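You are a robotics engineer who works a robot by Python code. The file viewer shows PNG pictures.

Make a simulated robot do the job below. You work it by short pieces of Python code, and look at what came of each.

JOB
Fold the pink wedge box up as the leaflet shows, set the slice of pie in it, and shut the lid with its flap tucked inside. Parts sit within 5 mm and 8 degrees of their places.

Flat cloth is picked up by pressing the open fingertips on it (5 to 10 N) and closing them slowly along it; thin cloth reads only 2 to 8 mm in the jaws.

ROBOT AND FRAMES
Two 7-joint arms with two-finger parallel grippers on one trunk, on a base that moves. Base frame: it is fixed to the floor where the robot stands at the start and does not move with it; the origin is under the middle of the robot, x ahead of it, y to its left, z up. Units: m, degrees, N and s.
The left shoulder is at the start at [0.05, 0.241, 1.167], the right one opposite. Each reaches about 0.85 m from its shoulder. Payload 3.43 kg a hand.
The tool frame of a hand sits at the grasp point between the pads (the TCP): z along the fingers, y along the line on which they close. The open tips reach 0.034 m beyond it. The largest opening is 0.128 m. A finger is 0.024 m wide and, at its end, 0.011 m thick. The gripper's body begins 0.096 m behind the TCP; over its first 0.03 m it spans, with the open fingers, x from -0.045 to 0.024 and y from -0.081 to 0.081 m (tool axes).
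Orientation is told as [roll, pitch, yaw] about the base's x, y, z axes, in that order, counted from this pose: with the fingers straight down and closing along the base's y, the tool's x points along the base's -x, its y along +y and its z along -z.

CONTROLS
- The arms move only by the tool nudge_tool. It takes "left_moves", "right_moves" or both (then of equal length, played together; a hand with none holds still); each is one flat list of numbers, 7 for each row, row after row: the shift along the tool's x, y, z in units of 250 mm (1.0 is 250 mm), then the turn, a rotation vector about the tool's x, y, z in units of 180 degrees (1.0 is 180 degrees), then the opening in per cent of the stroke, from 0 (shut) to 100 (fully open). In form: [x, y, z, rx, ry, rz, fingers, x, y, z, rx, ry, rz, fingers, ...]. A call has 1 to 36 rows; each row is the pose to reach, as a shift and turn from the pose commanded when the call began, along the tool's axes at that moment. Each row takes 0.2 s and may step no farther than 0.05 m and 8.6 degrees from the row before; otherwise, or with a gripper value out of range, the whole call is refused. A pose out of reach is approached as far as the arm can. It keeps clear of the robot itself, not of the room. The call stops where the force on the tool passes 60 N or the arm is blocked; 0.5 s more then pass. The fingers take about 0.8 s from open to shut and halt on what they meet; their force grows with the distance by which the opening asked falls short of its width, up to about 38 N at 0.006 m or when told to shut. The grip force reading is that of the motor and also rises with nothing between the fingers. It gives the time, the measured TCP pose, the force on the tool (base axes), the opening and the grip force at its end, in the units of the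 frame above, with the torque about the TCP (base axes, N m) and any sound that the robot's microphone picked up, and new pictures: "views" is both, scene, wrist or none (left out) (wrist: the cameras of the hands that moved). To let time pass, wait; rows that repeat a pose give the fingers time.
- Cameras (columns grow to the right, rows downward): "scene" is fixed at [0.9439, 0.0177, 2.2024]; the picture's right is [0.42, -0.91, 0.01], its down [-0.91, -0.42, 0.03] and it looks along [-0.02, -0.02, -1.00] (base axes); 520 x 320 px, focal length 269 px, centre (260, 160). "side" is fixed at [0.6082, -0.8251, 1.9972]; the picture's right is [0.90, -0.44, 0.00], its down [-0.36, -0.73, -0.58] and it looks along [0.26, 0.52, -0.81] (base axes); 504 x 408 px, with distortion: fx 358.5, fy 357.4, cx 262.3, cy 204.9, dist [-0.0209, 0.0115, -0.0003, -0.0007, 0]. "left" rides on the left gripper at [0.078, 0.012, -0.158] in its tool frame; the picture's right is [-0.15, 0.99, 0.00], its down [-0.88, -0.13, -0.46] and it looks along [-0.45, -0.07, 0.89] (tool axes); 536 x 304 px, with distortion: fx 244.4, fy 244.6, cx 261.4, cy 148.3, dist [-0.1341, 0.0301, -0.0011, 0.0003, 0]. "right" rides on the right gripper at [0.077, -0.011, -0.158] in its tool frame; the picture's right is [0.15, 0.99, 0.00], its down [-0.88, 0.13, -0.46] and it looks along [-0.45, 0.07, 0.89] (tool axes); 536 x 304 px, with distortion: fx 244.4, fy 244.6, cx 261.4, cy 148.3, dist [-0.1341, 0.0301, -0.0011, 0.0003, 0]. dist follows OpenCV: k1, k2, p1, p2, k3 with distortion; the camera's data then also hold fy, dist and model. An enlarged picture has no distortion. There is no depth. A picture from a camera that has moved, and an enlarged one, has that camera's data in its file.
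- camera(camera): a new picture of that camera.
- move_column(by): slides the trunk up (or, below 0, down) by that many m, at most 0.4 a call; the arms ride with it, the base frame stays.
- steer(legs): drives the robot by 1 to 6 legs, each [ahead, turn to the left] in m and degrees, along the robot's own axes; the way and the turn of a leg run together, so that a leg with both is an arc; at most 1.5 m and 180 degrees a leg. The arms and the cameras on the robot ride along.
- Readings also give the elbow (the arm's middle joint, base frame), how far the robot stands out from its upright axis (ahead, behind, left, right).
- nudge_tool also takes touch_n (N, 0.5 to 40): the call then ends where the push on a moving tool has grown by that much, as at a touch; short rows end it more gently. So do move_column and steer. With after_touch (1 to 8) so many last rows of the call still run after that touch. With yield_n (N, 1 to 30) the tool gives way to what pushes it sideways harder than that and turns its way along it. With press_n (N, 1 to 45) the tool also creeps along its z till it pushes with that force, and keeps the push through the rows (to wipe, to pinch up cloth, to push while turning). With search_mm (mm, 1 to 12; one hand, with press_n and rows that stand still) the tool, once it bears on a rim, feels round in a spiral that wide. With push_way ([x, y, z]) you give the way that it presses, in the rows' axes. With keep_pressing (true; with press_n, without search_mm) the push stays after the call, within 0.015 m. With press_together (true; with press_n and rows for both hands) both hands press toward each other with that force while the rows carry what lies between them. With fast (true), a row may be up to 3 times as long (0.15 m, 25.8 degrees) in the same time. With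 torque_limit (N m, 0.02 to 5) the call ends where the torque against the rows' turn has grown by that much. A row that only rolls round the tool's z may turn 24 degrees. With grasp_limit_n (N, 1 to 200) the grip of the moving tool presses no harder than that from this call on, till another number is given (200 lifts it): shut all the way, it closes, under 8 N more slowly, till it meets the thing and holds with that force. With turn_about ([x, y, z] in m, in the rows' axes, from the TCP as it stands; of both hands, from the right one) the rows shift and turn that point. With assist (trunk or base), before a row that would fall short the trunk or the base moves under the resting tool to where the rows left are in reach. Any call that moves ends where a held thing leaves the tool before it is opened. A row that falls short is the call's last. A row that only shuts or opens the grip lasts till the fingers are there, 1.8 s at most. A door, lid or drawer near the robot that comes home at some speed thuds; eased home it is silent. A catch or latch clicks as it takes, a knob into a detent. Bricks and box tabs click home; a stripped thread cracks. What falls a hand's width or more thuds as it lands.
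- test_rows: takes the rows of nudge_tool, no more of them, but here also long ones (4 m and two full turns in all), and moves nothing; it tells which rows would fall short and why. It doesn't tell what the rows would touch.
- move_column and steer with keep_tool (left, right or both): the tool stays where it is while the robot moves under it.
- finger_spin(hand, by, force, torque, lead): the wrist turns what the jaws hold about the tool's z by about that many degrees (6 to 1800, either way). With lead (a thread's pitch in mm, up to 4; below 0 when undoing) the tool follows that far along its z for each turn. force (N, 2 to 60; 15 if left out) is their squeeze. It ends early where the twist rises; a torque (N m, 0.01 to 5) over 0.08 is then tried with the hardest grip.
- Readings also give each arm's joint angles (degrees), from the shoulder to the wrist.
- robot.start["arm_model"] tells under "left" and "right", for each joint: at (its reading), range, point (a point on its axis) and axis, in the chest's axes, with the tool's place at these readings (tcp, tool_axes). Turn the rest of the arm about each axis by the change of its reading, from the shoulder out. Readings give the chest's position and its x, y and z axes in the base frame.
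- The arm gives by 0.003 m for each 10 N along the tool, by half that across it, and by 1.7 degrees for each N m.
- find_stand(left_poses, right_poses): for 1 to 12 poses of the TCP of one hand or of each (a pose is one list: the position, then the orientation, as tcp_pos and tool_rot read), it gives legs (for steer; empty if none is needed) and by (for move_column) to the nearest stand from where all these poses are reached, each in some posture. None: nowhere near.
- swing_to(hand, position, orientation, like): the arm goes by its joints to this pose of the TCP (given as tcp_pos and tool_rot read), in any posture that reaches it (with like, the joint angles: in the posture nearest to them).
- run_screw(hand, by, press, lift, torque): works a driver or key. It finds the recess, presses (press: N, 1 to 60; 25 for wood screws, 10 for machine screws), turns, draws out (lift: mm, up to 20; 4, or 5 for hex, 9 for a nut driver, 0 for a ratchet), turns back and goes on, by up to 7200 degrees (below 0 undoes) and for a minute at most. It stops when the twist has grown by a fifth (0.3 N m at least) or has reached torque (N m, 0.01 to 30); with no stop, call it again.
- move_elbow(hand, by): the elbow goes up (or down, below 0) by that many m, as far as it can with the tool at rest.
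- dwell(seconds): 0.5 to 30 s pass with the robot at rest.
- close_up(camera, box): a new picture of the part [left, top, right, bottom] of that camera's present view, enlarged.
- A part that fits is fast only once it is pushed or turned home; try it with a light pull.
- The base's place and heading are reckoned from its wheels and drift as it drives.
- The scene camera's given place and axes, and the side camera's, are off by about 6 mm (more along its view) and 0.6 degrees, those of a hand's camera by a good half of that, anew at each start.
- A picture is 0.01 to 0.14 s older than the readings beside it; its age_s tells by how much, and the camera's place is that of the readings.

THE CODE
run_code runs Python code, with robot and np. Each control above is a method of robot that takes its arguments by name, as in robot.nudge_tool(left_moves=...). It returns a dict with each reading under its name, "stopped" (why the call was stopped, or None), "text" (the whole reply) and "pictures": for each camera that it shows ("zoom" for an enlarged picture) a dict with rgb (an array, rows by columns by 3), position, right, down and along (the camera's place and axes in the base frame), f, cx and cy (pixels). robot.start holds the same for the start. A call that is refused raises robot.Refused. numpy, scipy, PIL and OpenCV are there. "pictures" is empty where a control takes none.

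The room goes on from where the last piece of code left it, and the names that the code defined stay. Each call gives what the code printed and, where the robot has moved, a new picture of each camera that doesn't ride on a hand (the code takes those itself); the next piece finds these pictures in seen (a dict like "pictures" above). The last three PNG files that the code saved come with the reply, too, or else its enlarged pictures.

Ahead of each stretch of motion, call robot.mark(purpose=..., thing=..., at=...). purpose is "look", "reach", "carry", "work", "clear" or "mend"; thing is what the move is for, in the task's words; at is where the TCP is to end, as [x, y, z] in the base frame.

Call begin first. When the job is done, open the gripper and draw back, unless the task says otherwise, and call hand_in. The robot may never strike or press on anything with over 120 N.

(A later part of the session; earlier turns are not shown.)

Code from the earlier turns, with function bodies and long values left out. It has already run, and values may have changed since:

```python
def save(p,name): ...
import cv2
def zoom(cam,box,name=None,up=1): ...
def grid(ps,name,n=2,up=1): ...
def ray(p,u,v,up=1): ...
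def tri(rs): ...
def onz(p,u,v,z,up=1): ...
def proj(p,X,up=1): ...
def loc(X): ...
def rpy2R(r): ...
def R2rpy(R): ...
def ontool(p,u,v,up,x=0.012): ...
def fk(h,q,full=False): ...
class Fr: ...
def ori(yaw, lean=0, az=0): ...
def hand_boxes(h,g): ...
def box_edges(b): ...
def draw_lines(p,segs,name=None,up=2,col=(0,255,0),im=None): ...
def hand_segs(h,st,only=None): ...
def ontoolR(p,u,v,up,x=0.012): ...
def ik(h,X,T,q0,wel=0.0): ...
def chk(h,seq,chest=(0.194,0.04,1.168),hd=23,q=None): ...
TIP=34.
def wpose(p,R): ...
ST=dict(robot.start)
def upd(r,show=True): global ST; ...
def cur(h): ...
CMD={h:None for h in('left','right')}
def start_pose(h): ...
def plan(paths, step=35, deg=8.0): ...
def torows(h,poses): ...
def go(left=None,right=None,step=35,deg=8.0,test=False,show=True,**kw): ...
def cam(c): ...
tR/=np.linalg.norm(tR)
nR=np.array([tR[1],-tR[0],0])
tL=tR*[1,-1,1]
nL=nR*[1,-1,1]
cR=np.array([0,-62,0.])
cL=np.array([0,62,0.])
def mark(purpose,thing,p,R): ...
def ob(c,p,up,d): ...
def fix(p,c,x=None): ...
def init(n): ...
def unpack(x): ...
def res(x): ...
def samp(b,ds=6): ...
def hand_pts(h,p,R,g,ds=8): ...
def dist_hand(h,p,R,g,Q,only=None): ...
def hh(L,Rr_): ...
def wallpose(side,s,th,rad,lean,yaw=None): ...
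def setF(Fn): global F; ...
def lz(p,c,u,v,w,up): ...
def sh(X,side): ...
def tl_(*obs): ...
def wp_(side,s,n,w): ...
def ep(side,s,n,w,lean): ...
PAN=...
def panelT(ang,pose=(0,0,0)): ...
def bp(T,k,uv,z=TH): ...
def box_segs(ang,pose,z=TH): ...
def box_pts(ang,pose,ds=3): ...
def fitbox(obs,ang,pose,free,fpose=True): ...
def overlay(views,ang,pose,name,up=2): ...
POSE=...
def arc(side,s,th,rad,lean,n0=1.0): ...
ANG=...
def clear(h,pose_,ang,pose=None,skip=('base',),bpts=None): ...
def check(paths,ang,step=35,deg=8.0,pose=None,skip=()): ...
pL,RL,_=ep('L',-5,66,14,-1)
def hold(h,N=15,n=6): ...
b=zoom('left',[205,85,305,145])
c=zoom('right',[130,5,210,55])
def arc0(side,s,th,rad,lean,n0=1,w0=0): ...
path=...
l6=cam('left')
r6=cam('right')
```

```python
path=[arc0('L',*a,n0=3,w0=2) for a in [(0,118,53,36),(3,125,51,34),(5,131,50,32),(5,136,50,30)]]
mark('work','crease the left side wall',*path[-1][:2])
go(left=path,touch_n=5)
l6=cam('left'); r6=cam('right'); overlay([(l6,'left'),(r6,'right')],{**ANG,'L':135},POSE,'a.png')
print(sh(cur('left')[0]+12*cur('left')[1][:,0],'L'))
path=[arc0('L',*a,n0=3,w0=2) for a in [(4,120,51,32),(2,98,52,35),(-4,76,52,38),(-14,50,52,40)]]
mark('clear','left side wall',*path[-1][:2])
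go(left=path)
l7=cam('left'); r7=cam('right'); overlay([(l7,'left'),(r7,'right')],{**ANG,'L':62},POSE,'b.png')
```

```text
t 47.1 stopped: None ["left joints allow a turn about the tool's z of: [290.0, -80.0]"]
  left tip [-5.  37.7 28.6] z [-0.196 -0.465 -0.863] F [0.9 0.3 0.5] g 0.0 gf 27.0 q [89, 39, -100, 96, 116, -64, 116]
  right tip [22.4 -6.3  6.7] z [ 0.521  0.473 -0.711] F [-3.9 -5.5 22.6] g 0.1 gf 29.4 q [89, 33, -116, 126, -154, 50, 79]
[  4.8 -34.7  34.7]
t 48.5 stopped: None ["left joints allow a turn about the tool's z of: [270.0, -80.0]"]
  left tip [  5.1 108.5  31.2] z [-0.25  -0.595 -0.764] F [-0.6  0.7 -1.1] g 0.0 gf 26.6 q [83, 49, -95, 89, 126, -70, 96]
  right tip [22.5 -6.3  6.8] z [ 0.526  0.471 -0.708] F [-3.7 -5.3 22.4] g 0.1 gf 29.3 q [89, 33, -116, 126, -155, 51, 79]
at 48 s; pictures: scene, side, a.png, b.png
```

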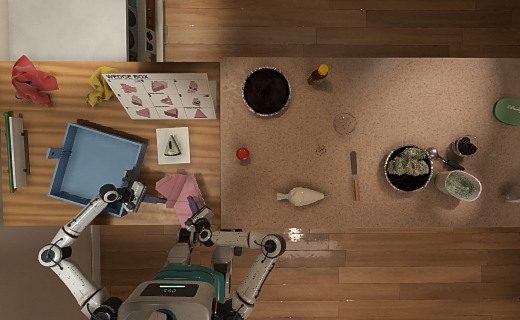

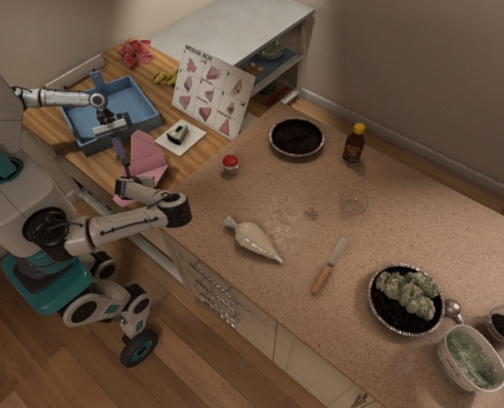

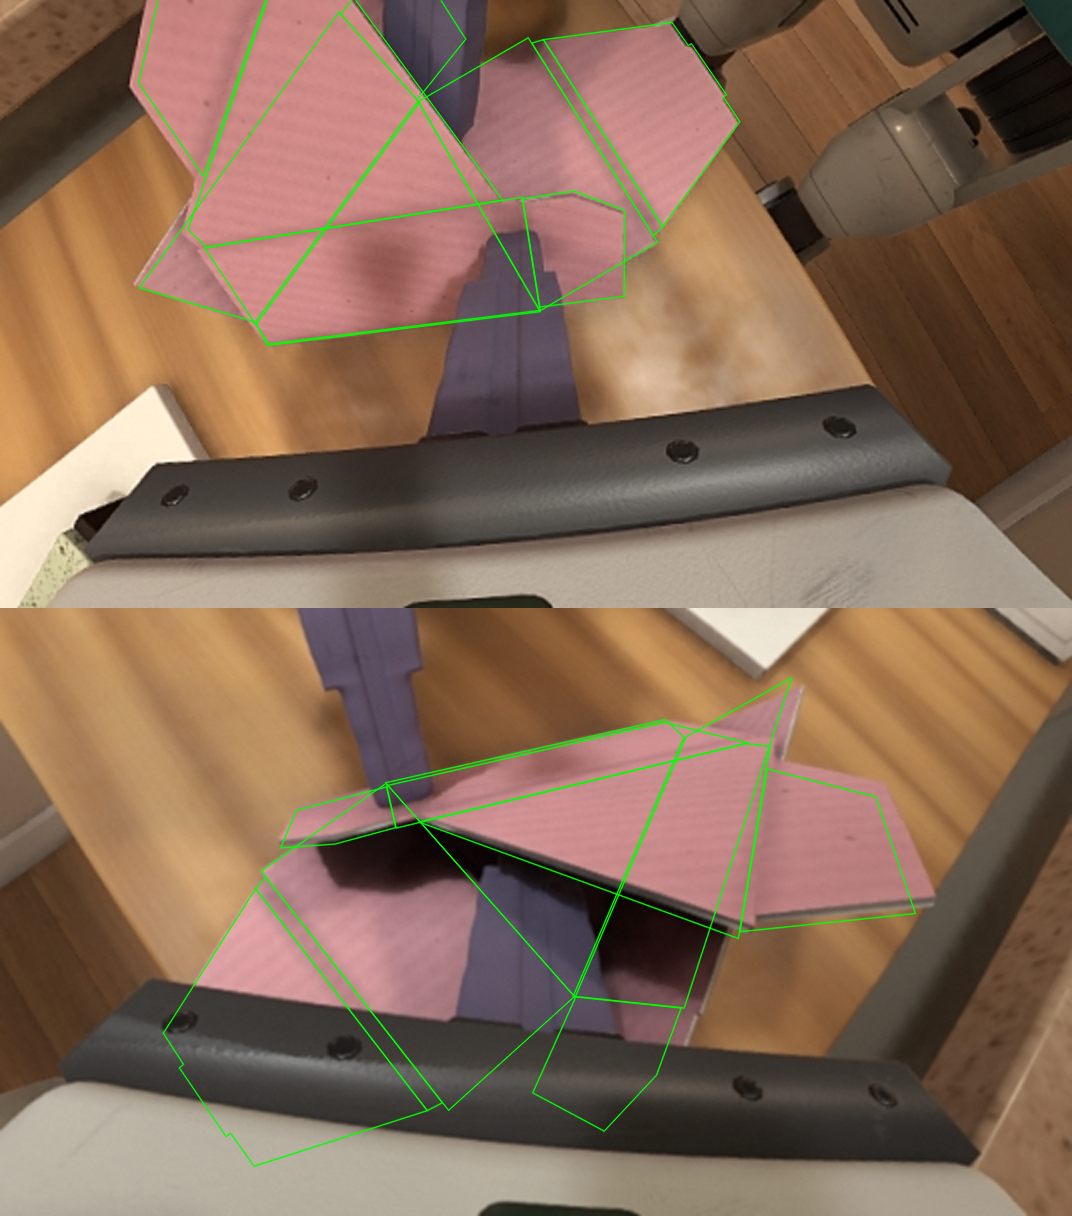

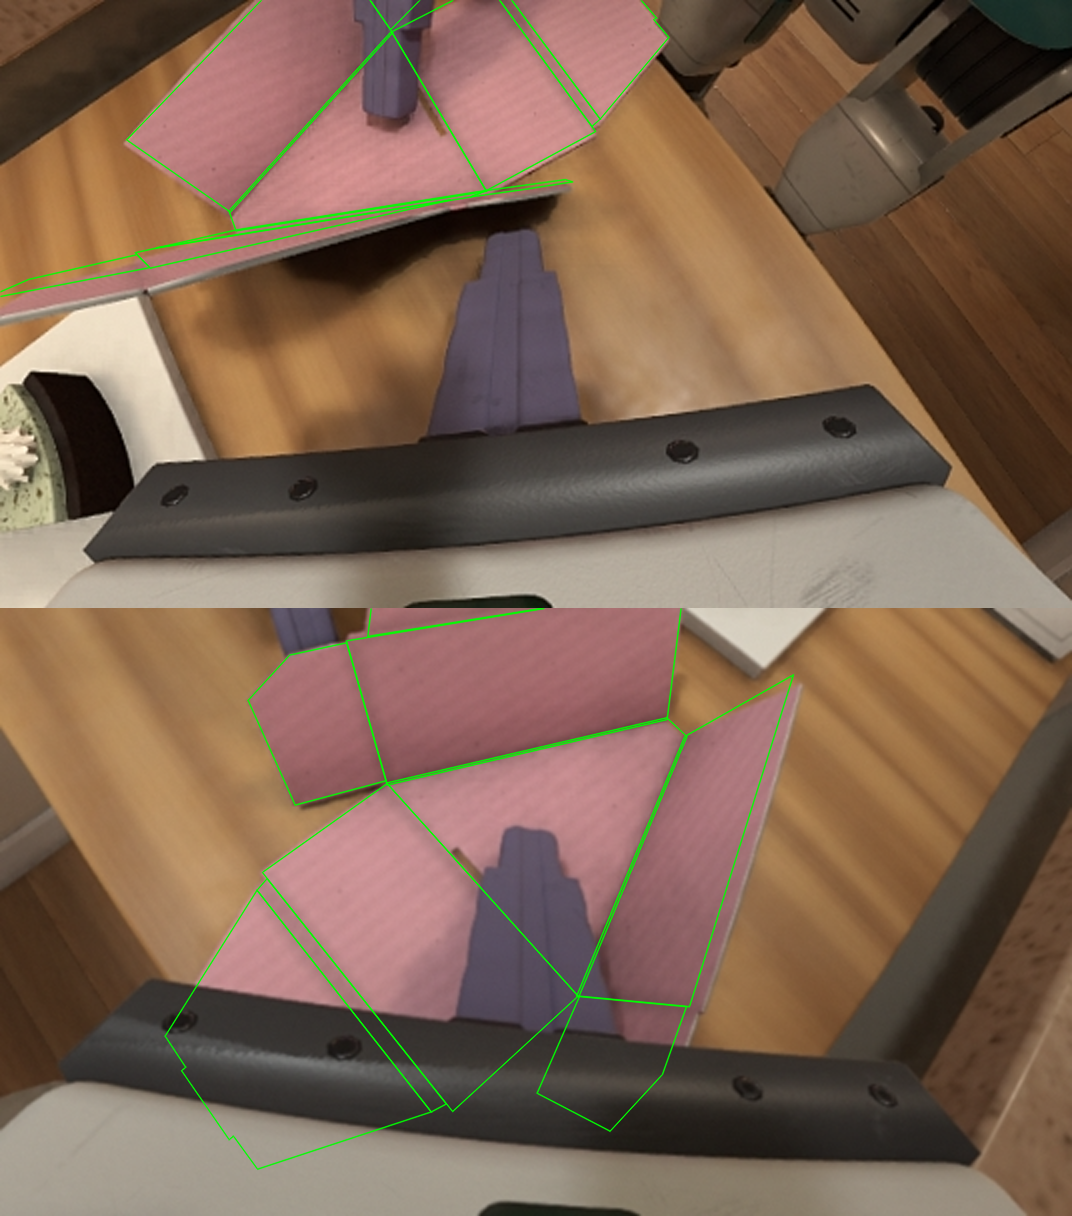

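```python
ANG,POSE=fitbox([(l7,'left',2,'R',(154.4,-64.7),(125,144)),(r7,'right',2,'R',(154.4,-64.7),(798,684-608)),(l7,'left',2,'lid',(31.5,116.1),(452,207)),(l7,'left',2,'eL',(-18.2,123.6),(571,185)),(l7,'left',2,'B',(-65,61.6),(596,133)),(l7,'left',2,'in',(-132.2,31),(668,38)),(l7,'left',2,'base',(130,-7),(230,211)),(r7,'right',2,'base',(130,-7),(686,736-608)),(r7,'right',2,'B',(-65,61.6),(262,872-608))],{**ANG,'L':58},POSE,['R','L'])
def frame(T,k,o,a,b):
    P0=bp(T,k,o,0); e1=bp(T,k,np.add(o,a),0)-P0; e2=bp(T,k,np.add(o,b),0)-P0; return P0,e1,e2,-T[k][0][:,2]
def earpose(side,phi,R,rho=26,h=20,gap=0,ang=None):
    k='e'+side; c,t,n=(cR,tR,nR) if side=='R' else (cL,tL,nL)
    T=panelT({**(ang or ANG),k:phi},POSE); P0,e1,e2,N=frame(T,k,c[:2],-t[:2],n[:2])
    cs=np.array([[x,y,-2] for x in(-12,12) for y in(-9,9)])@R.T; d=cs@N; wts=np.exp(-(d-d.min())/3); cc=(cs*wts[:,None]).sum(0)/wts.sum()
    p=P0+e1*rho+e2*h-(cc-N*(cc@N))+N*(gap-d.min()); return (p,R,0)
spec=[(0,ori(67,40,75),24,30,2),(20,ori(64,38,92),28,27,0),(40,ori(60,35,108),30,24,0),(60,ori(56,32,122),30,21,0),(80,ori(52,30,134),30,19,0),(100,ori(50,28,142),30,17,0),(118,ori(50,26,148),30,16,0),(135,ori(50,25,152),30,16,0),(150,ori(50,25,155),30,16,0)]
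Rnow=(*cur('right'),0); pathE=[]
for phi,R,rho,h,gap in spec:
    q=earpose('L',phi,R,rho,h,gap); pathE.append(q); print(phi,q[0].round(0),clear('left',q,{**ANG,'eL':phi},skip=()),hh(q,Rnow))
go(left=pathE,test=True)
chk('left',[('ear',q[0],q[1]) for q in pathE[::2]],chest=np.array(ST['chest position']),q=ST['left_joint angles'])
```

```text
{'R': 63.4, 'L': 60.2} [ 0.5 -0.3  0.1] res 3.1
0 [-12.  95.  16.] [(2.6, 'tipm', 'eL'), (14.1, 'tipm', 'L'), (17.7, 'body', 'lid')] (80.7, 'tipm', 'tipm')
20 [-23.  88.  18.] [(0.5, 'tipm', 'eL'), (22.3, 'tipm', 'L'), (29.7, 'tipp', 'B')] (80.9, 'tipm', 'tipm')
40 [-24.  78.  21.] [(0.3, 'tipm', 'eL'), (17.1, 'tipm', 'L'), (23.4, 'tipp', 'B')] (73.7, 'tipm', 'tipm')
60 [-20.  68.  24.] [(-0.3, 'tipm', 'eL'), (10.7, 'tipm', 'L'), (20.0, 'tipp', 'B')] (63.1, 'tipm', 'tipm')
80 [-21.  49.  26.] [(-0.7, 'tipm', 'eL'), (19.4, 'tipp', 'B'), (22.5, 'tipm', 'L')] (48.7, 'finm', 'tipm')
100 [-15.  40.  24.] [(-0.1, 'tipm', 'eL'), (18.4, 'tipp', 'B'), (22.6, 'tipp', 'L')] (38.2, 'tipm', 'tipm')
118 [-6. 38. 22.] [(0.3, 'tipm', 'eL'), (16.0, 'tipp', 'B'), (17.8, 'tipp', 'L')] (30.1, 'tipm', 'tipm')
135 [ 3. 37. 20.] [(0.3, 'tipm', 'eL'), (14.0, 'tipp', 'L'), (14.2, 'tipp', 'B')] (23.7, 'tipm', 'tipm')
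150 [14. 37. 19.] [(-0.0, 'tipm', 'eL'), (10.0, 'tipp', 'L'), (12.8, 'tipp', 'B')] (17.8, 'tipm', 'tipm')
13 rows: every row is in reach
left ear [ 81.  54. -96.  99. 121. -61.  99.] err 0.0 elbow [-183.  461.  289.] wrist [ 33. 262. 223.]
left ear [ 80.  61. -95. 125.  84. -47. 122.] err 0.0 elbow [-215.  485.  292.] wrist [-71. 226. 242.]
left ear [ 82.  48. -96. 133.  57. -63. 143.] err 0.0 elbow [-161.  442.  290.] wrist [-115.  146.  260.]
left ear [ 85.  38. -97. 128.  57. -72. 145.] err 0.0 elbow [-124.  399.  297.] wrist [-107.  100.  265.]
left ear [ 86.  35. -97. 123.  58. -74. 144.] err 0.0 elbow [-114.  383.  300.] wrist [-89.  85. 264.]
at 48 s; pictures: scene, side
```

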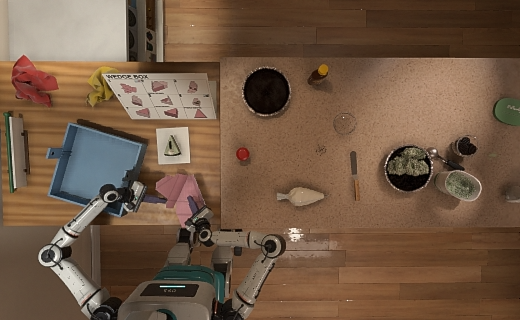

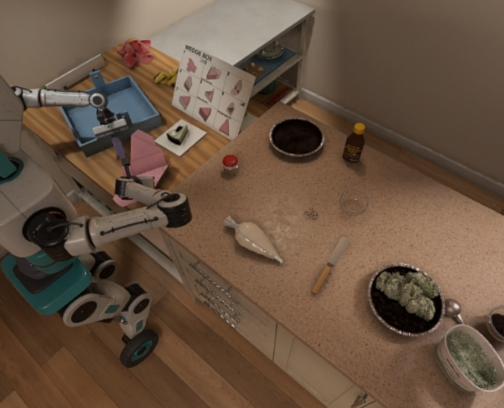

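```python
print(cur('left')[0]-CMD['left'][0]); CMD['left']=(cur('left')[0],CMD['left'][1])
pp=[(-14,96,17),(-25,88,18),(-29,76,21),(-28,62,23),(-23,49,24),(-15,40,23),(-6,37,21),(3,37,19),(14,37,18)]
pathE=[(p,q[1],0) for p,q in zip(pp,pathE)]
mark('work','fold the left ear in',*pathE[-1][:2])
go(left=pathE)
l8=cam('left'); r8=cam('right'); overlay([(l8,'left'),(r8,'right')],{**ANG,'eL':150},POSE,'a.png'); grid([l8,r8],'b.png',1,2)
```

```text
[ 0.1982 -0.9787 -2.8899]
t 51.5 stopped: None ["left joints allow a turn about the tool's z of: [350.0, -80.0]"]
  left tip [12.6 36.6 20.2] z [ 0.38  -0.178 -0.908] F [-3.8  4.   6.5] g 0.0 gf 26.8 q [91, 34, -103, 123, 60, -70, 147]
  right tip [24.8 -7.9  7.3] z [ 0.534  0.464 -0.707] F [-1.4 -7.8 23.8] g 0.1 gf 30.2 q [89, 33, -116, 126, -155, 51, 79]
at 51 s; pictures: scene, side, a.png, b.png
```

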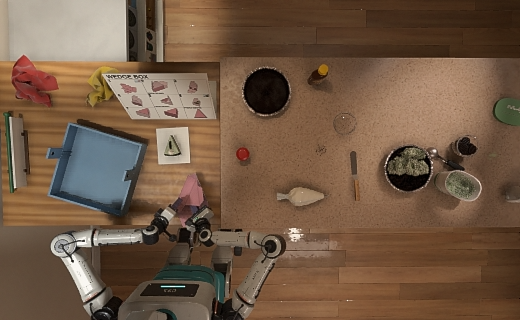

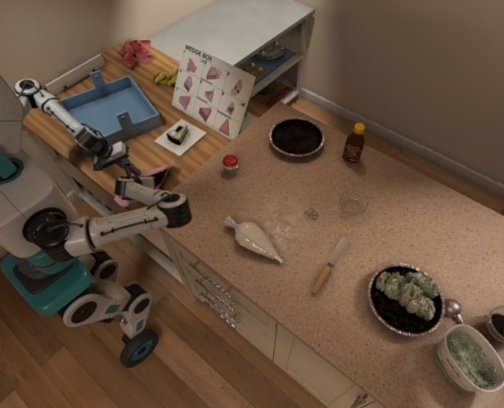

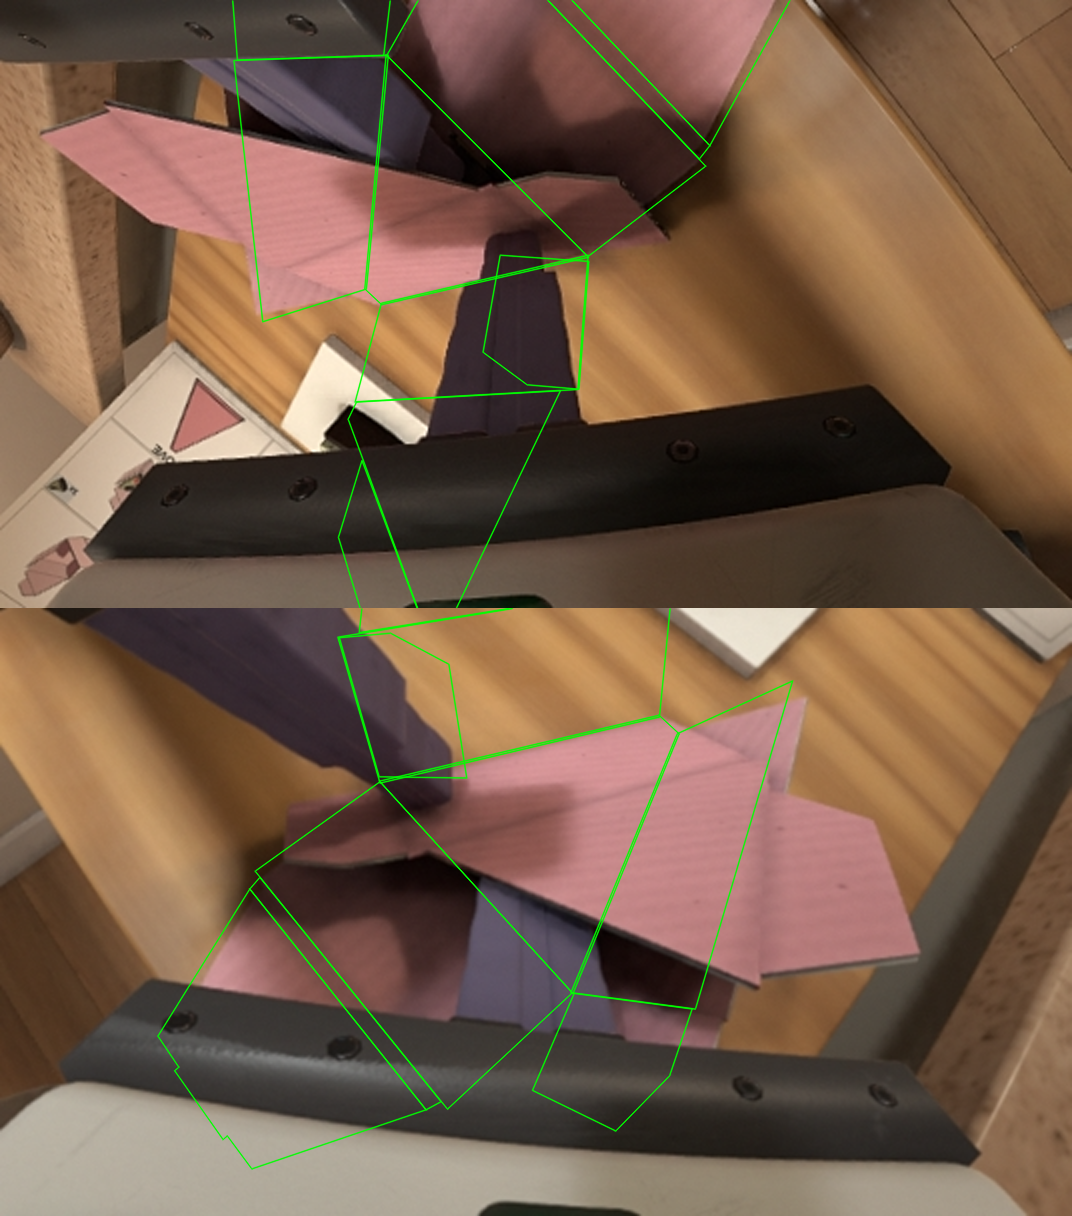

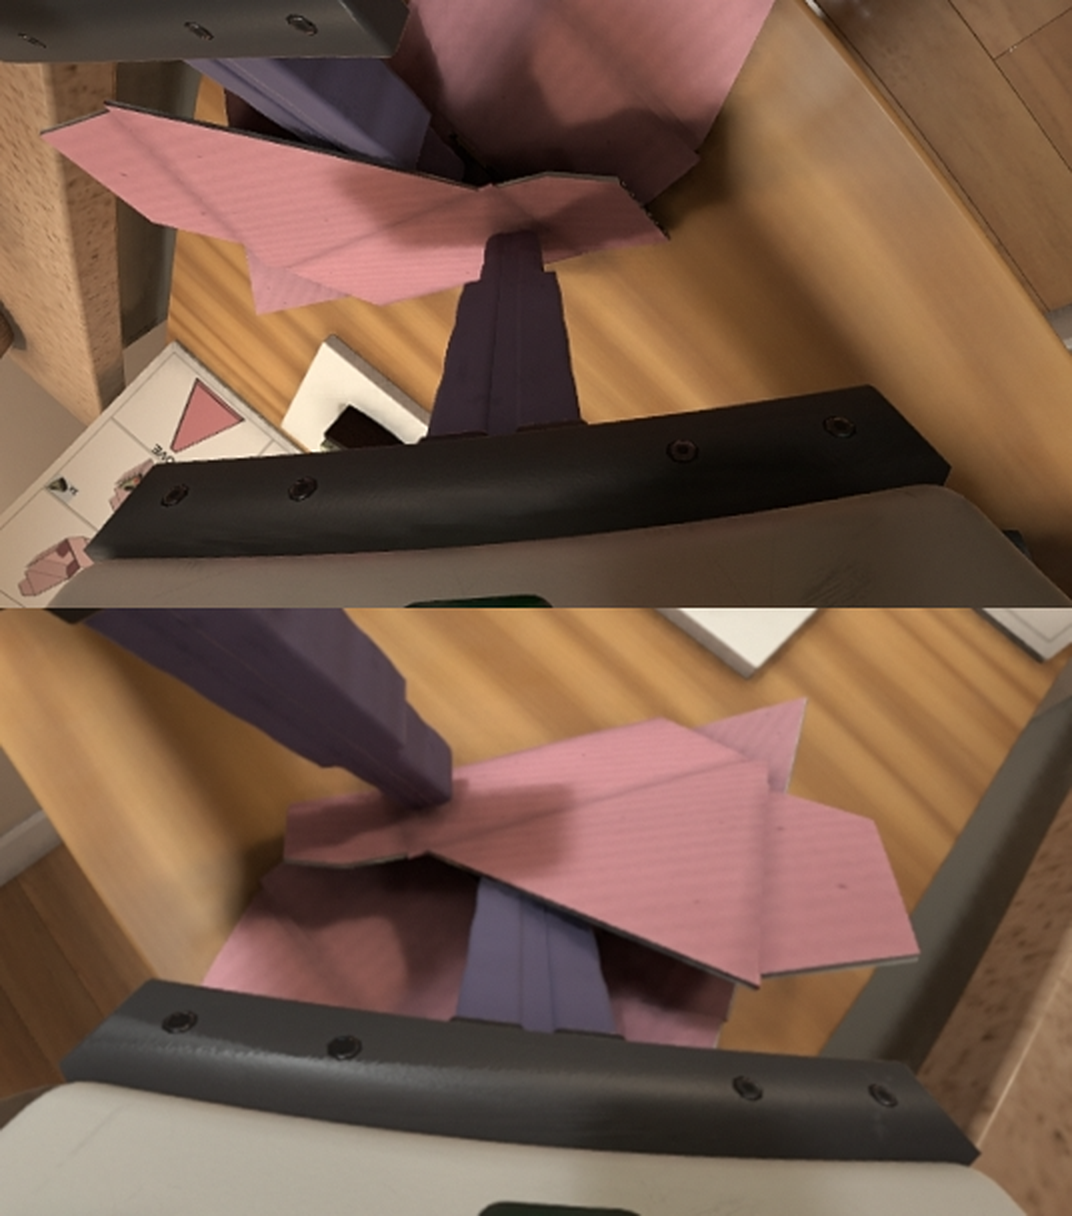

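```python
print(sh(cur('left')[0],'L'))
path=[(wp_('L',18,-8,32),ori(52,26,140),0),(wp_('L',8,12,36),ori(56,30,115),0),(wp_('L',-15,32,28),ori(62,34,92),0),(wp_('L',-38,40,18),ori(67,36,75),0)]
for q,th in zip(path,(115,90,68,58)): print(th,clear('left',q,{**ANG,'L':th}))
mark('mend','left side wall',*path[-1][:2])
go(left=path)
l8=cam('left'); r8=cam('right'); overlay([(l8,'left'),(r8,'right')],ANG,POSE,'a.png'); grid([l8,r8],'b.png',1,2)
```

```text
[ 21.5 -18.5  20.2]
115 [(-3.1, 'tipp', 'L'), (1.3, 'tipp', 'eL'), (7.2, 'tipm', 'lid')]
90 [(0.4, 'tipm', 'L'), (1.5, 'tipp', 'eL'), (6.8, 'tipm', 'lid')]
68 [(6.7, 'tipm', 'eL'), (9.8, 'tipm', 'L'), (21.7, 'tipm', 'lid')]
58 [(12.9, 'tipm', 'eL'), (30.6, 'body', 'lid'), (31.0, 'tipm', 'L')]
t 53.5 stopped: None ["left joints allow a turn about the tool's z of: [280.0, -70.0]"]
  left tip [-20.1 113.5  17.8] z [-0.152 -0.57  -0.807] F [-0.1  0.5 -0.4] g 0.0 gf 26.8 q [81, 56, -95, 103, 117, -63, 103]
  right tip [24.8 -7.8  7.2] z [ 0.532  0.464 -0.708] F [-0.8 -8.1 24. ] g 0.1 gf 29.4 q [88, 33, -116, 126, -155, 51, 80]
at 53 s; pictures: scene, side, a.png, b.png
```

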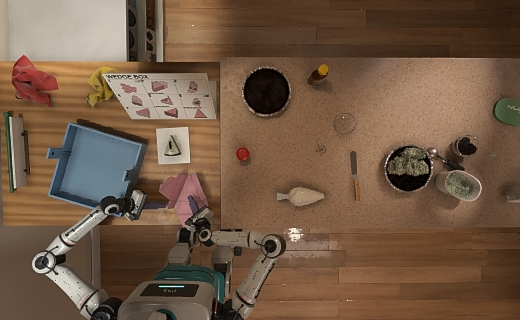

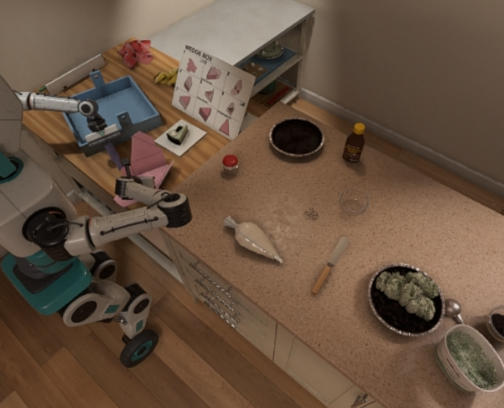

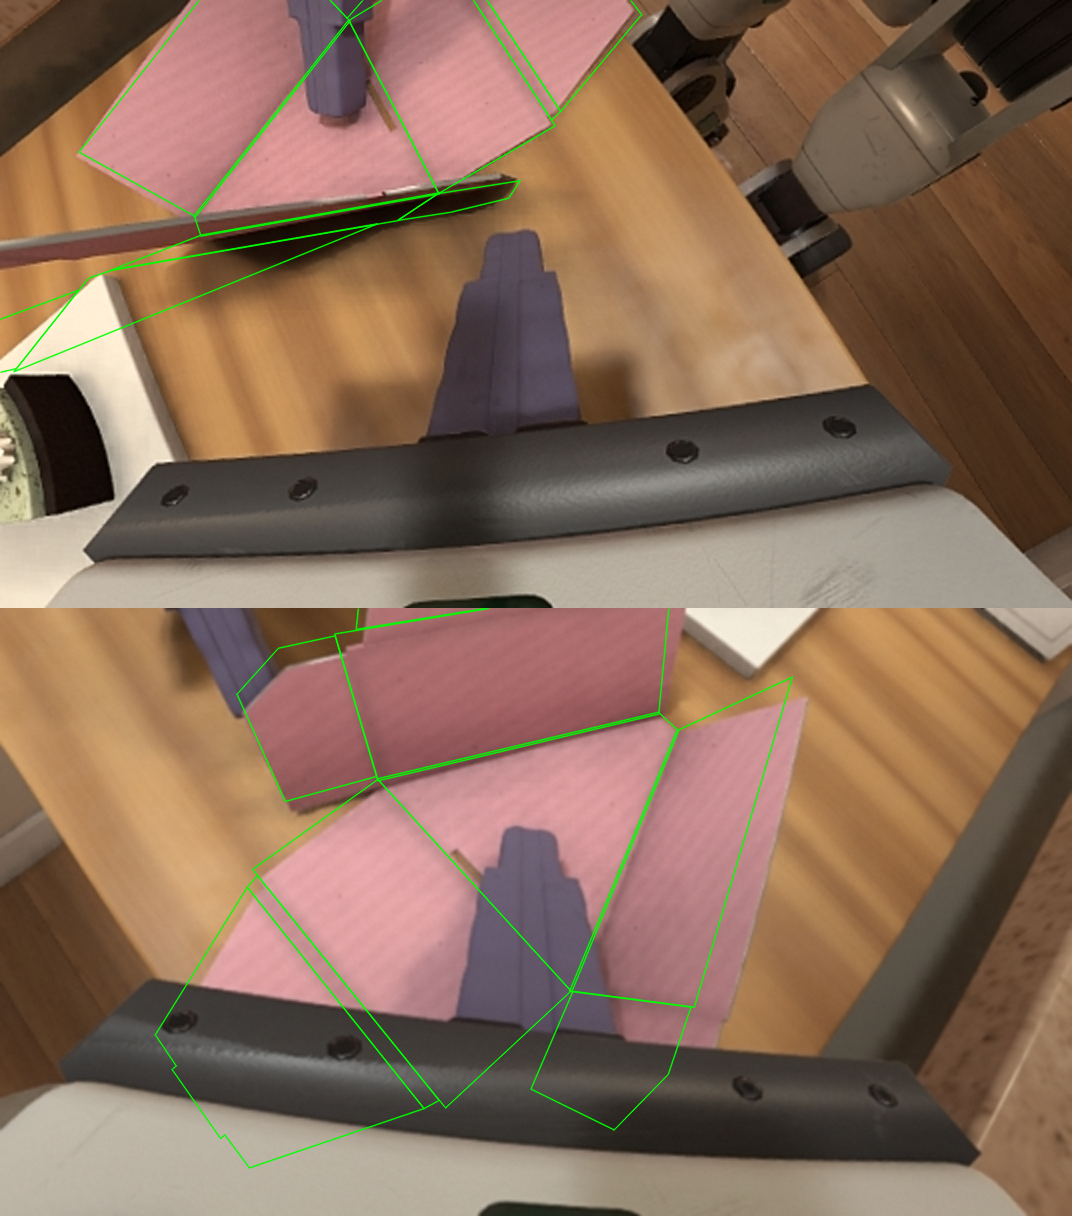

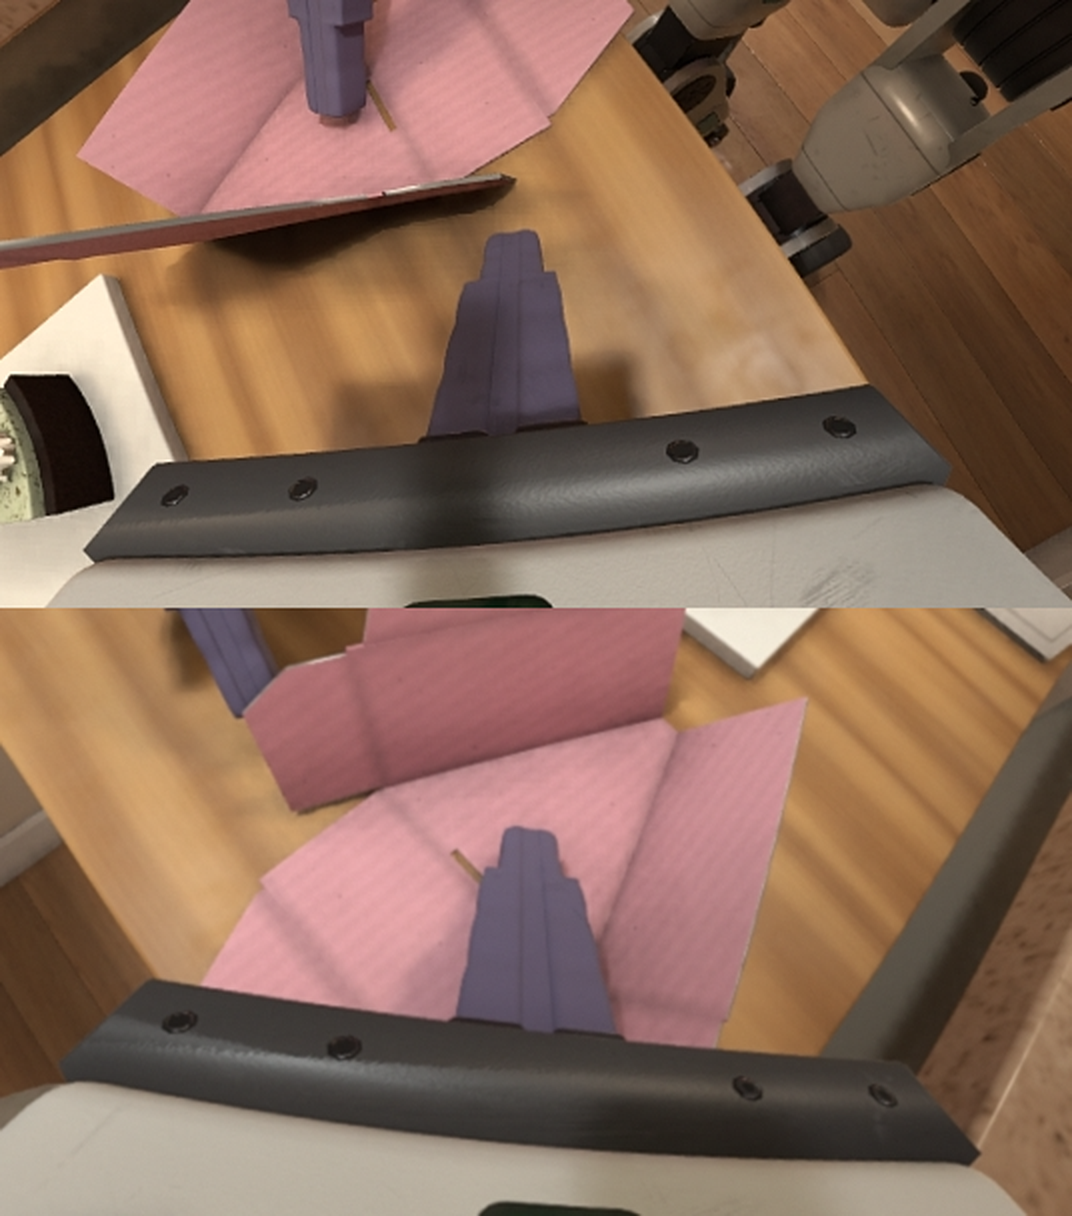

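```python
ANG,POSE=fitbox([(l8,'left',2,'R',(154.4,-64.7),(78,156)),(r8,'right',2,'R',(154.4,-64.7),(806,698-608)),(l8,'left',2,'L',(24.2,119.2),(383,192)),(r8,'right',2,'lid',(31.5,116.1),(364,646-608)),(r8,'right',2,'eL',(-18.2,123.6),(245,712-608)),(r8,'right',2,'eL',(4.9,126.9),(287,668-608)),(l8,'left',2,'B',(-65,61.6),(551,124)),(l8,'left',2,'in',(-132.2,31),(634,10)),(r8,'right',2,'base',(130,-7),(679,735-608)),(r8,'right',2,'base',(130,7),(661,718-608)),(r8,'right',2,'B',(-65,61.6),(260,879-608))],{**ANG,'L':68},POSE,['R','L','eL'])
a=zoom('right',[120,70,210,145]); b=zoom('left',[195,60,285,115]); grid([a,b],'a.png',1,2)
zoom('scene',[150,168,220,228],'b.png',2.2);
```

```text
{'R': 54.0, 'L': 68.8, 'eL': 7.3} [ 2.  -3.6  0.8] res 5.5
at 53 s; pictures: a.png, b.png
```

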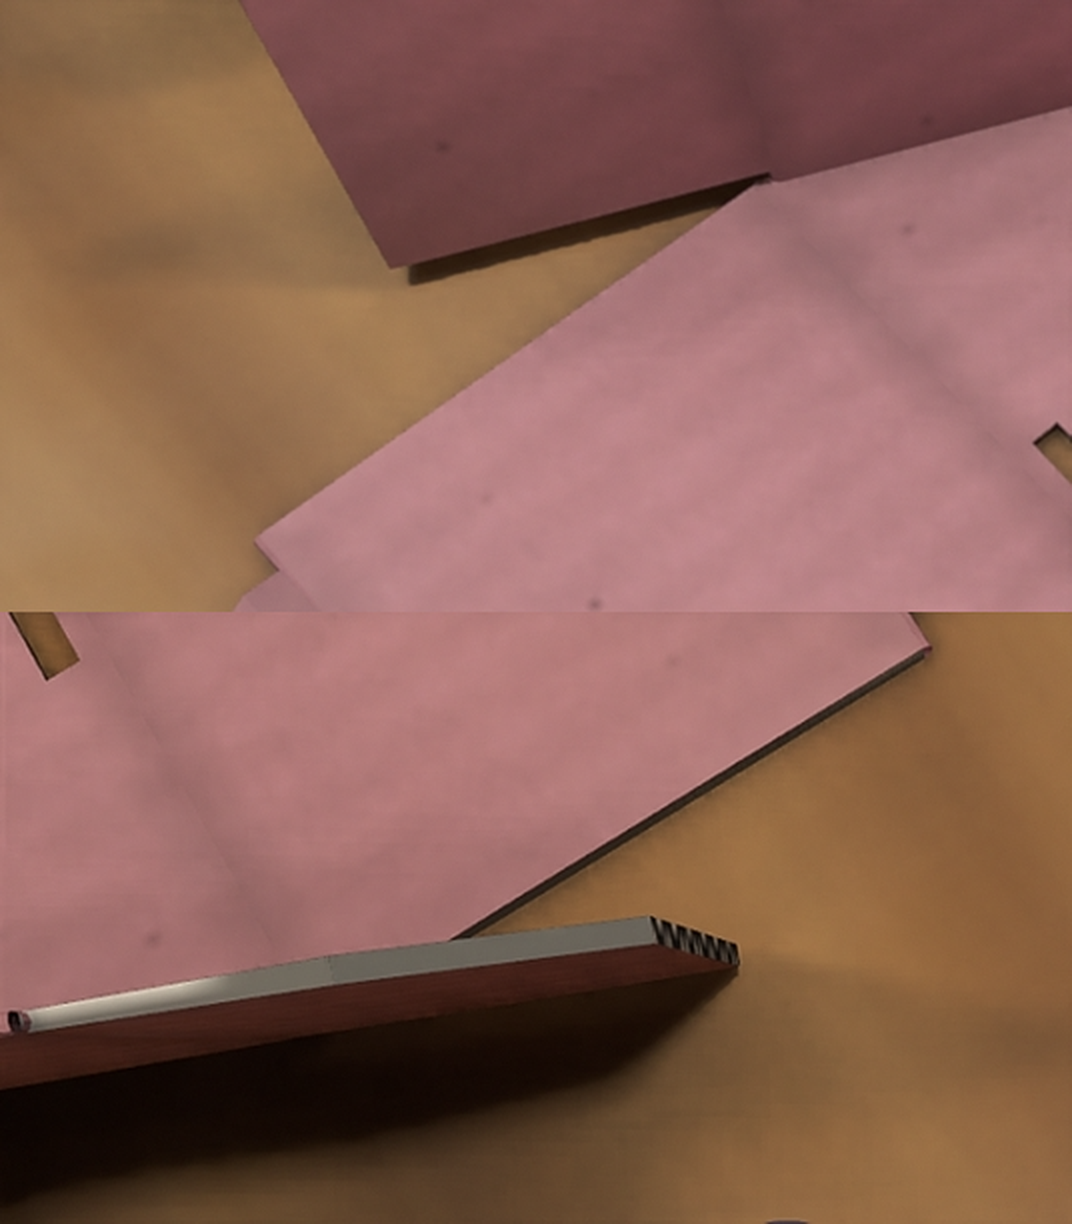

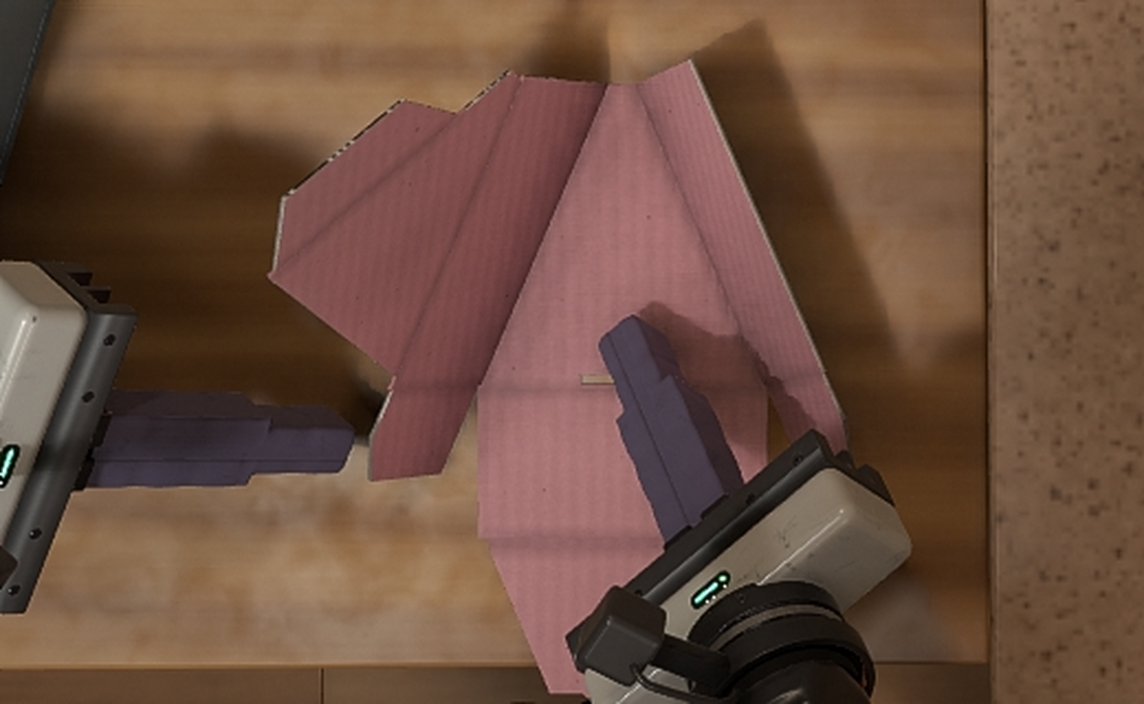

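```python
ANG['eL']=0.5
PAN['eL']=('L',PAN['eL'][1],[(0.6,63.5),(-36.8,79.3),(-18.2,123.4),(4.6,126.0),(23.6,117.8)])
PAN['eR']=('R',PAN['eR'][1],[(u,-v) for u,v in PAN['eL'][2]])
def panel_pts(k,ang,pose=None,ds=1.5):
    T=panelT(ang,POSE if pose is None else pose); poly=np.array(PAN[k][2],float)
    g=np.stack(np.meshgrid(np.arange(poly[:,0].min(),poly[:,0].max(),ds),np.arange(poly[:,1].min(),poly[:,1].max(),ds)),-1).reshape(-1,2)
    g=[x for x in g if cv2.pointPolygonTest(poly.astype(np.float32),(float(x[0]),float(x[1])),False)>=0]
    for i in range(len(poly)): g+=list(np.linspace(poly[i-1],poly[i],int(np.linalg.norm(poly[i]-poly[i-1]))+2))
    return np.c_[np.array(g),np.zeros(len(g))]@T[k][0].T+T[k][1]
def earpose2(side,phi,R,w,rmin=30,gap=0):
    k='e'+side; c,t,n=(cR,tR,nR) if side=='R' else (cL,tL,nL); h='left' if side=='L' else 'right'
    ang={**ANG,k:phi}; T=panelT(ang,POSE); P0,e1,e2,N=frame(T,k,c[:2],-t[:2],n[:2]); Q=panel_pts(k,ang)
    cs=np.array([[x,y,-2] for x in(-12,12) for y in(-10,10)])@R.T; rho=rmin-(cs@e1).min()
    for d in np.arange(45,0,-0.5):
        p=P0+e1*rho+N*d; p=p+e2*(w-p[2])/e2[2]
        if dist_hand(h,p-2*R[:,2],R,0,Q)[0]<=0.4+gap: break
    q=(Q-p)@R+[0,0,TIP+2]; dd=np.linalg.norm(np.maximum(np.maximum(np.array([-12,-10.5,-96])-q,q-np.array([12,10.5,34])),0),axis=1); X=Q[dd.argmin()]-P0
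    return (p,R,0),(round(X@e1),round(X@e2))
spec=[(0,ori(62,29,80),6.5,2),(15,ori(58,27,88),6.5,0),(30,ori(55,25,98),7,0),(45,ori(52,23,108),8,0),(60,ori(50,22,120),10,0),(75,ori(50,21,132),11,0),(90,ori(50,20,142),12,0),(105,ori(50,18,148),12,0),(120,ori(50,17,150),11,0),(135,ori(50,16,150),10,0),(148,ori(50,16,150),9,0)]
Rnow=(*cur('right'),0); pathE=[]
for phi,R,w,gap in spec:
    q,c_=earpose2('L',phi,R,w,30 if phi<110 else 25,gap); pathE.append(q); print(phi,q[0].round(0),c_,clear('left',q,{**ANG,'eL':phi},skip=('eL',))[:2],hh(q,Rnow))
go(left=pathE,test=True)
```

```text
0 [-30.  92.   6.] (33, 17) [(24.0, 'tipm', 'B'), (29.5, 'body', 'lid')] (87.9, 'tipm', 'tipm')
15 [-40.  82.   6.] (41, 13) [(16.4, 'tipm', 'B'), (27.1, 'tipp', 'strip')] (87.0, 'tipm', 'tipm')
30 [-44.  64.   7.] (41, 6) [(7.7, 'tipp', 'B'), (10.6, 'tipp', 'strip')] (77.5, 'tipm', 'tipm')
45 [-43.  52.   8.] (41, 3) [(3.6, 'tipp', 'B'), (7.9, 'tipp', 'strip')] (66.2, 'finm', 'tipm')
60 [-38.  42.  10.] (41, 3) [(4.0, 'tipp', 'B'), (12.1, 'tipp', 'strip')] (55.2, 'finm', 'tipm')
75 [-33.  33.  11.] (33, 4) [(5.9, 'tipp', 'B'), (16.6, 'tipp', 'strip')] (37.3, 'cam', 'body')
90 [-27.  24.  12.] (38, 3) [(7.4, 'tipp', 'B'), (20.3, 'tipm', 'base')] (18.2, 'cam', 'body')
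105 [-16.  16.  12.] (41, 2) [(7.5, 'tipp', 'B'), (14.7, 'tipm', 'base')] (7.2, 'cam', 'body')
120 [-7. 18. 11.] (41, 3) [(6.6, 'tipp', 'B'), (10.4, 'tipp', 'base')] (12.8, 'cam', 'body')
135 [ 5. 18. 10.] (41, 4) [(5.8, 'tipp', 'B'), (6.6, 'tipp', 'base')] (6.3, 'cam', 'wrist')
148 [14. 22.  9.] (41, 5) [(4.8, 'tipp', 'B'), (4.9, 'tipp', 'base')] (7.2, 'tipm', 'tipm')
12 rows: every row is in reach
at 53 s; pictures: scene, side
```

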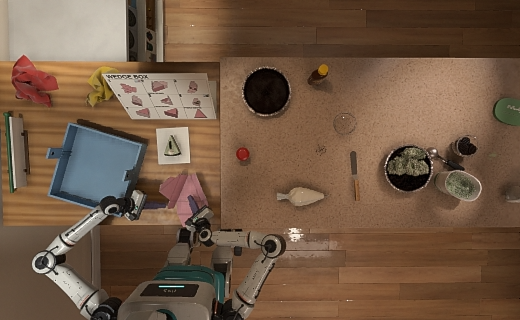

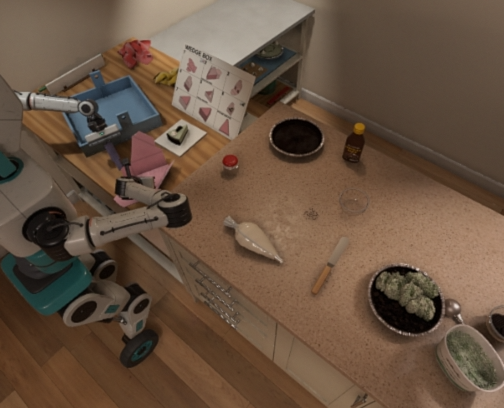

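```python
spec=[(0,ori(62,29,80),7,2),(15,ori(58,27,88),7,0),(30,ori(55,25,98),7.5,0),(45,ori(52,24,108),8.5,0),(60,ori(49,24,118),10,0),(75,ori(46,25,126),11,0),(90,ori(44,26,132),12,0),(105,ori(42,27,135),12,0),(120,ori(42,27,136),12,0),(135,ori(42,27,137),12,0),(148,ori(42,27,138),12,0)]
pathE=[]
for phi,R,w,gap in spec:
    q,c_=earpose2('L',phi,R,w,np.interp(phi,[0,80,148],[30,28,19]),gap); pathE.append(q); print(phi,q[0].round(0),c_,clear('left',q,{**ANG,'eL':phi},skip=('eL',))[:1],hh(q,Rnow))
print(cur('left')[0]-CMD['left'][0])
mark('work','fold the left ear in',*pathE[-1][:2])
go(left=pathE[:6])
l8=cam('left'); r8=cam('right'); overlay([(l8,'left'),(r8,'right')],{**ANG,'eL':75},POSE,'a.png')
```

```text
0 [-30.  92.   7.] (33, 17) [(24.4, 'tipm', 'B')] (87.9, 'tipm', 'tipm')
15 [-39.  82.   7.] (40, 12) [(16.9, 'tipm', 'B')] (86.8, 'tipm', 'tipm')
30 [-44.  65.   8.] (41, 7) [(8.5, 'tipp', 'B')] (77.6, 'tipm', 'tipm')
45 [-42.  53.   8.] (41, 4) [(4.3, 'tipp', 'B')] (66.7, 'finm', 'tipm')
60 [-37.  43.  10.] (41, 3) [(3.5, 'tipp', 'B')] (56.2, 'finm', 'tipm')
75 [-33.  34.  11.] (33, 4) [(4.9, 'tipp', 'B')] (46.4, 'finm', 'tipm')
90 [-27.  26.  12.] (37, 4) [(6.4, 'tipp', 'B')] (37.6, 'finm', 'tipm')
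105 [-17.  21.  12.] (40, 4) [(6.1, 'tipp', 'B')] (29.6, 'tipm', 'tipm')
120 [-7. 21. 12.] (41, 6) [(6.1, 'tipp', 'B')] (22.2, 'tipm', 'tipm')
135 [ 4. 24. 12.] (39, 8) [(6.0, 'tipp', 'B')] (17.8, 'tipm', 'tipm')
148 [10. 30. 12.] (25, 7) [(6.0, 'tipp', 'B')] (17.3, 'tipm', 'tipm')
[-0.6819 -0.1146 -0.2446]
t 55.4 stopped: None ["left joints allow a turn about the tool's z of: [340.0, -40.0]"]
  left tip [-33.4  32.2  11.6] z [ 0.249 -0.342 -0.906] F [-0.1  0.7 -0.8] g 0.0 gf 26.4 q [90, 42, -105, 128, 65, -58, 139]
  right tip [24.9 -7.6  7.3] z [ 0.531  0.463 -0.71 ] F [-1.8 -8.  21.5] g 0.1 gf 29.0 q [89, 33, -116, 126, -155, 51, 79]
at 55 s; pictures: scene, side, a.png
```

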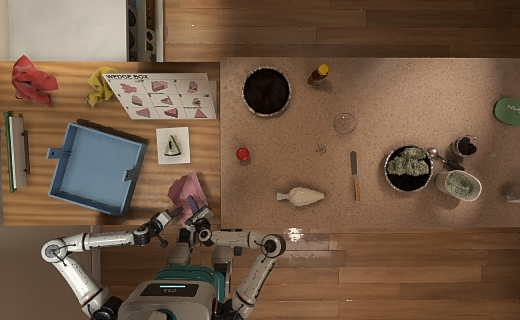

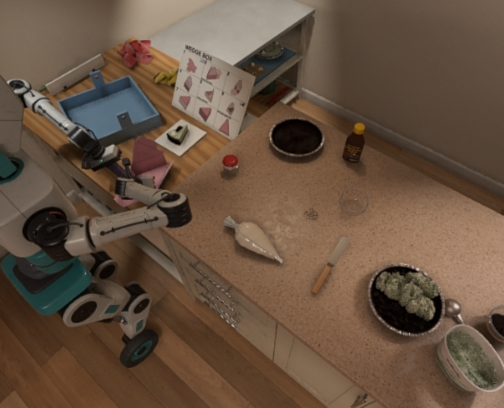

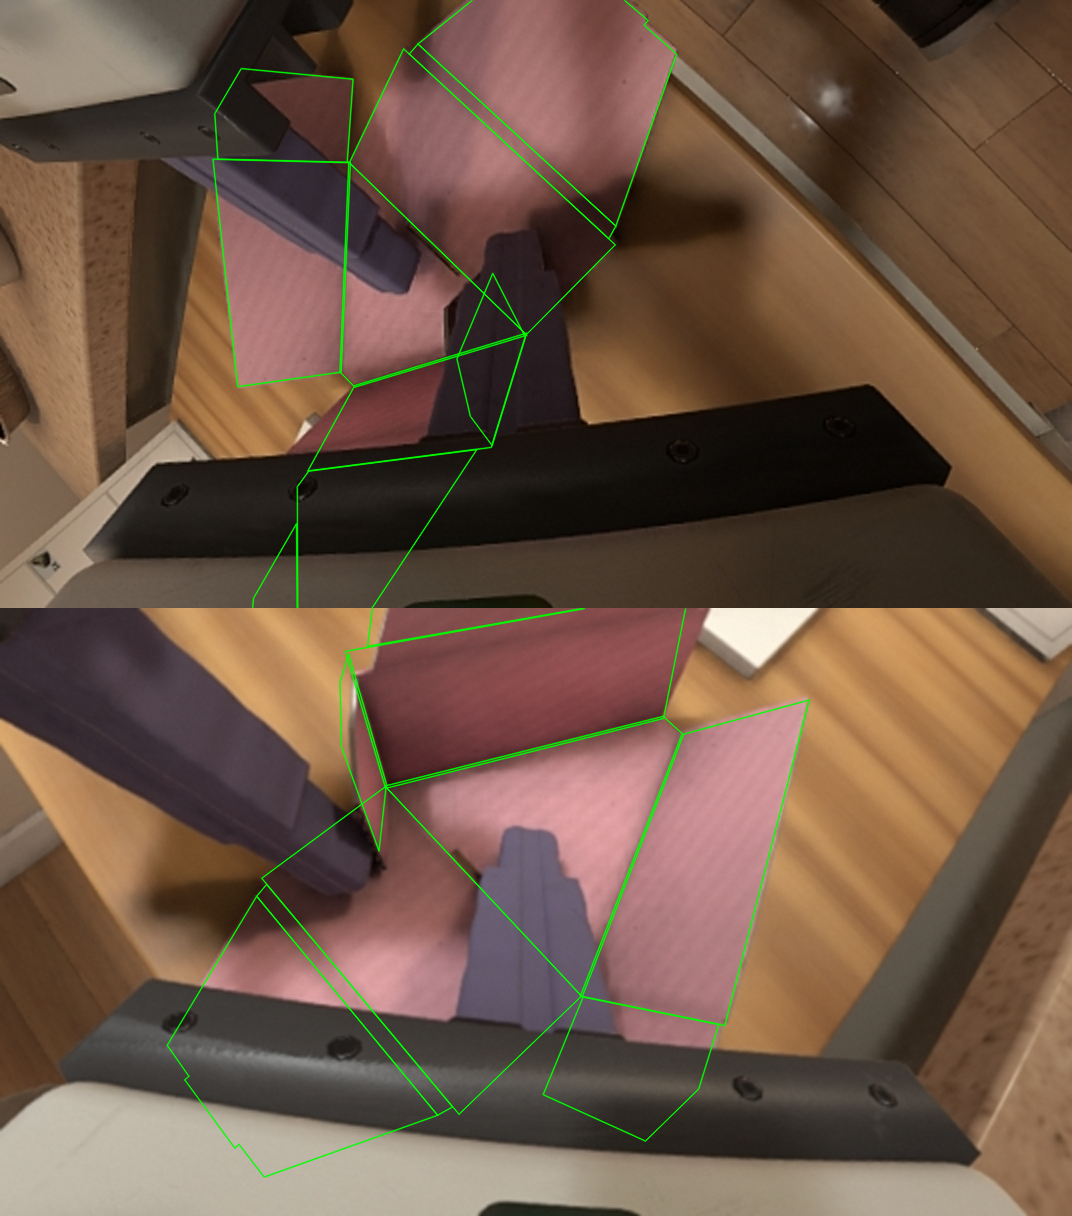

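```python
go(left=pathE[6:])
l8=cam('left'); r8=cam('right'); overlay([(l8,'left'),(r8,'right')],{**ANG,'eL':148},POSE,'a.png'); grid([l8,r8],'b.png',1,2)
```

```text
t 56.9 stopped: None ["left joints allow a turn about the tool's z of: [340.0, -40.0]"]
  left tip [11.5 29.5 13.1] z [ 0.341 -0.303 -0.89 ] F [-0.3 -0.2  0.3] g 0.0 gf 26.1 q [90, 38, -105, 123, 61, -59, 136]
  right tip [24.9 -7.5  7.2] z [ 0.531  0.463 -0.71 ] F [-1.  -8.6 21.6] g 0.1 gf 29.6 q [89, 33, -116, 126, -155, 51, 79]
at 57 s; pictures: scene, side, a.png, b.png
```

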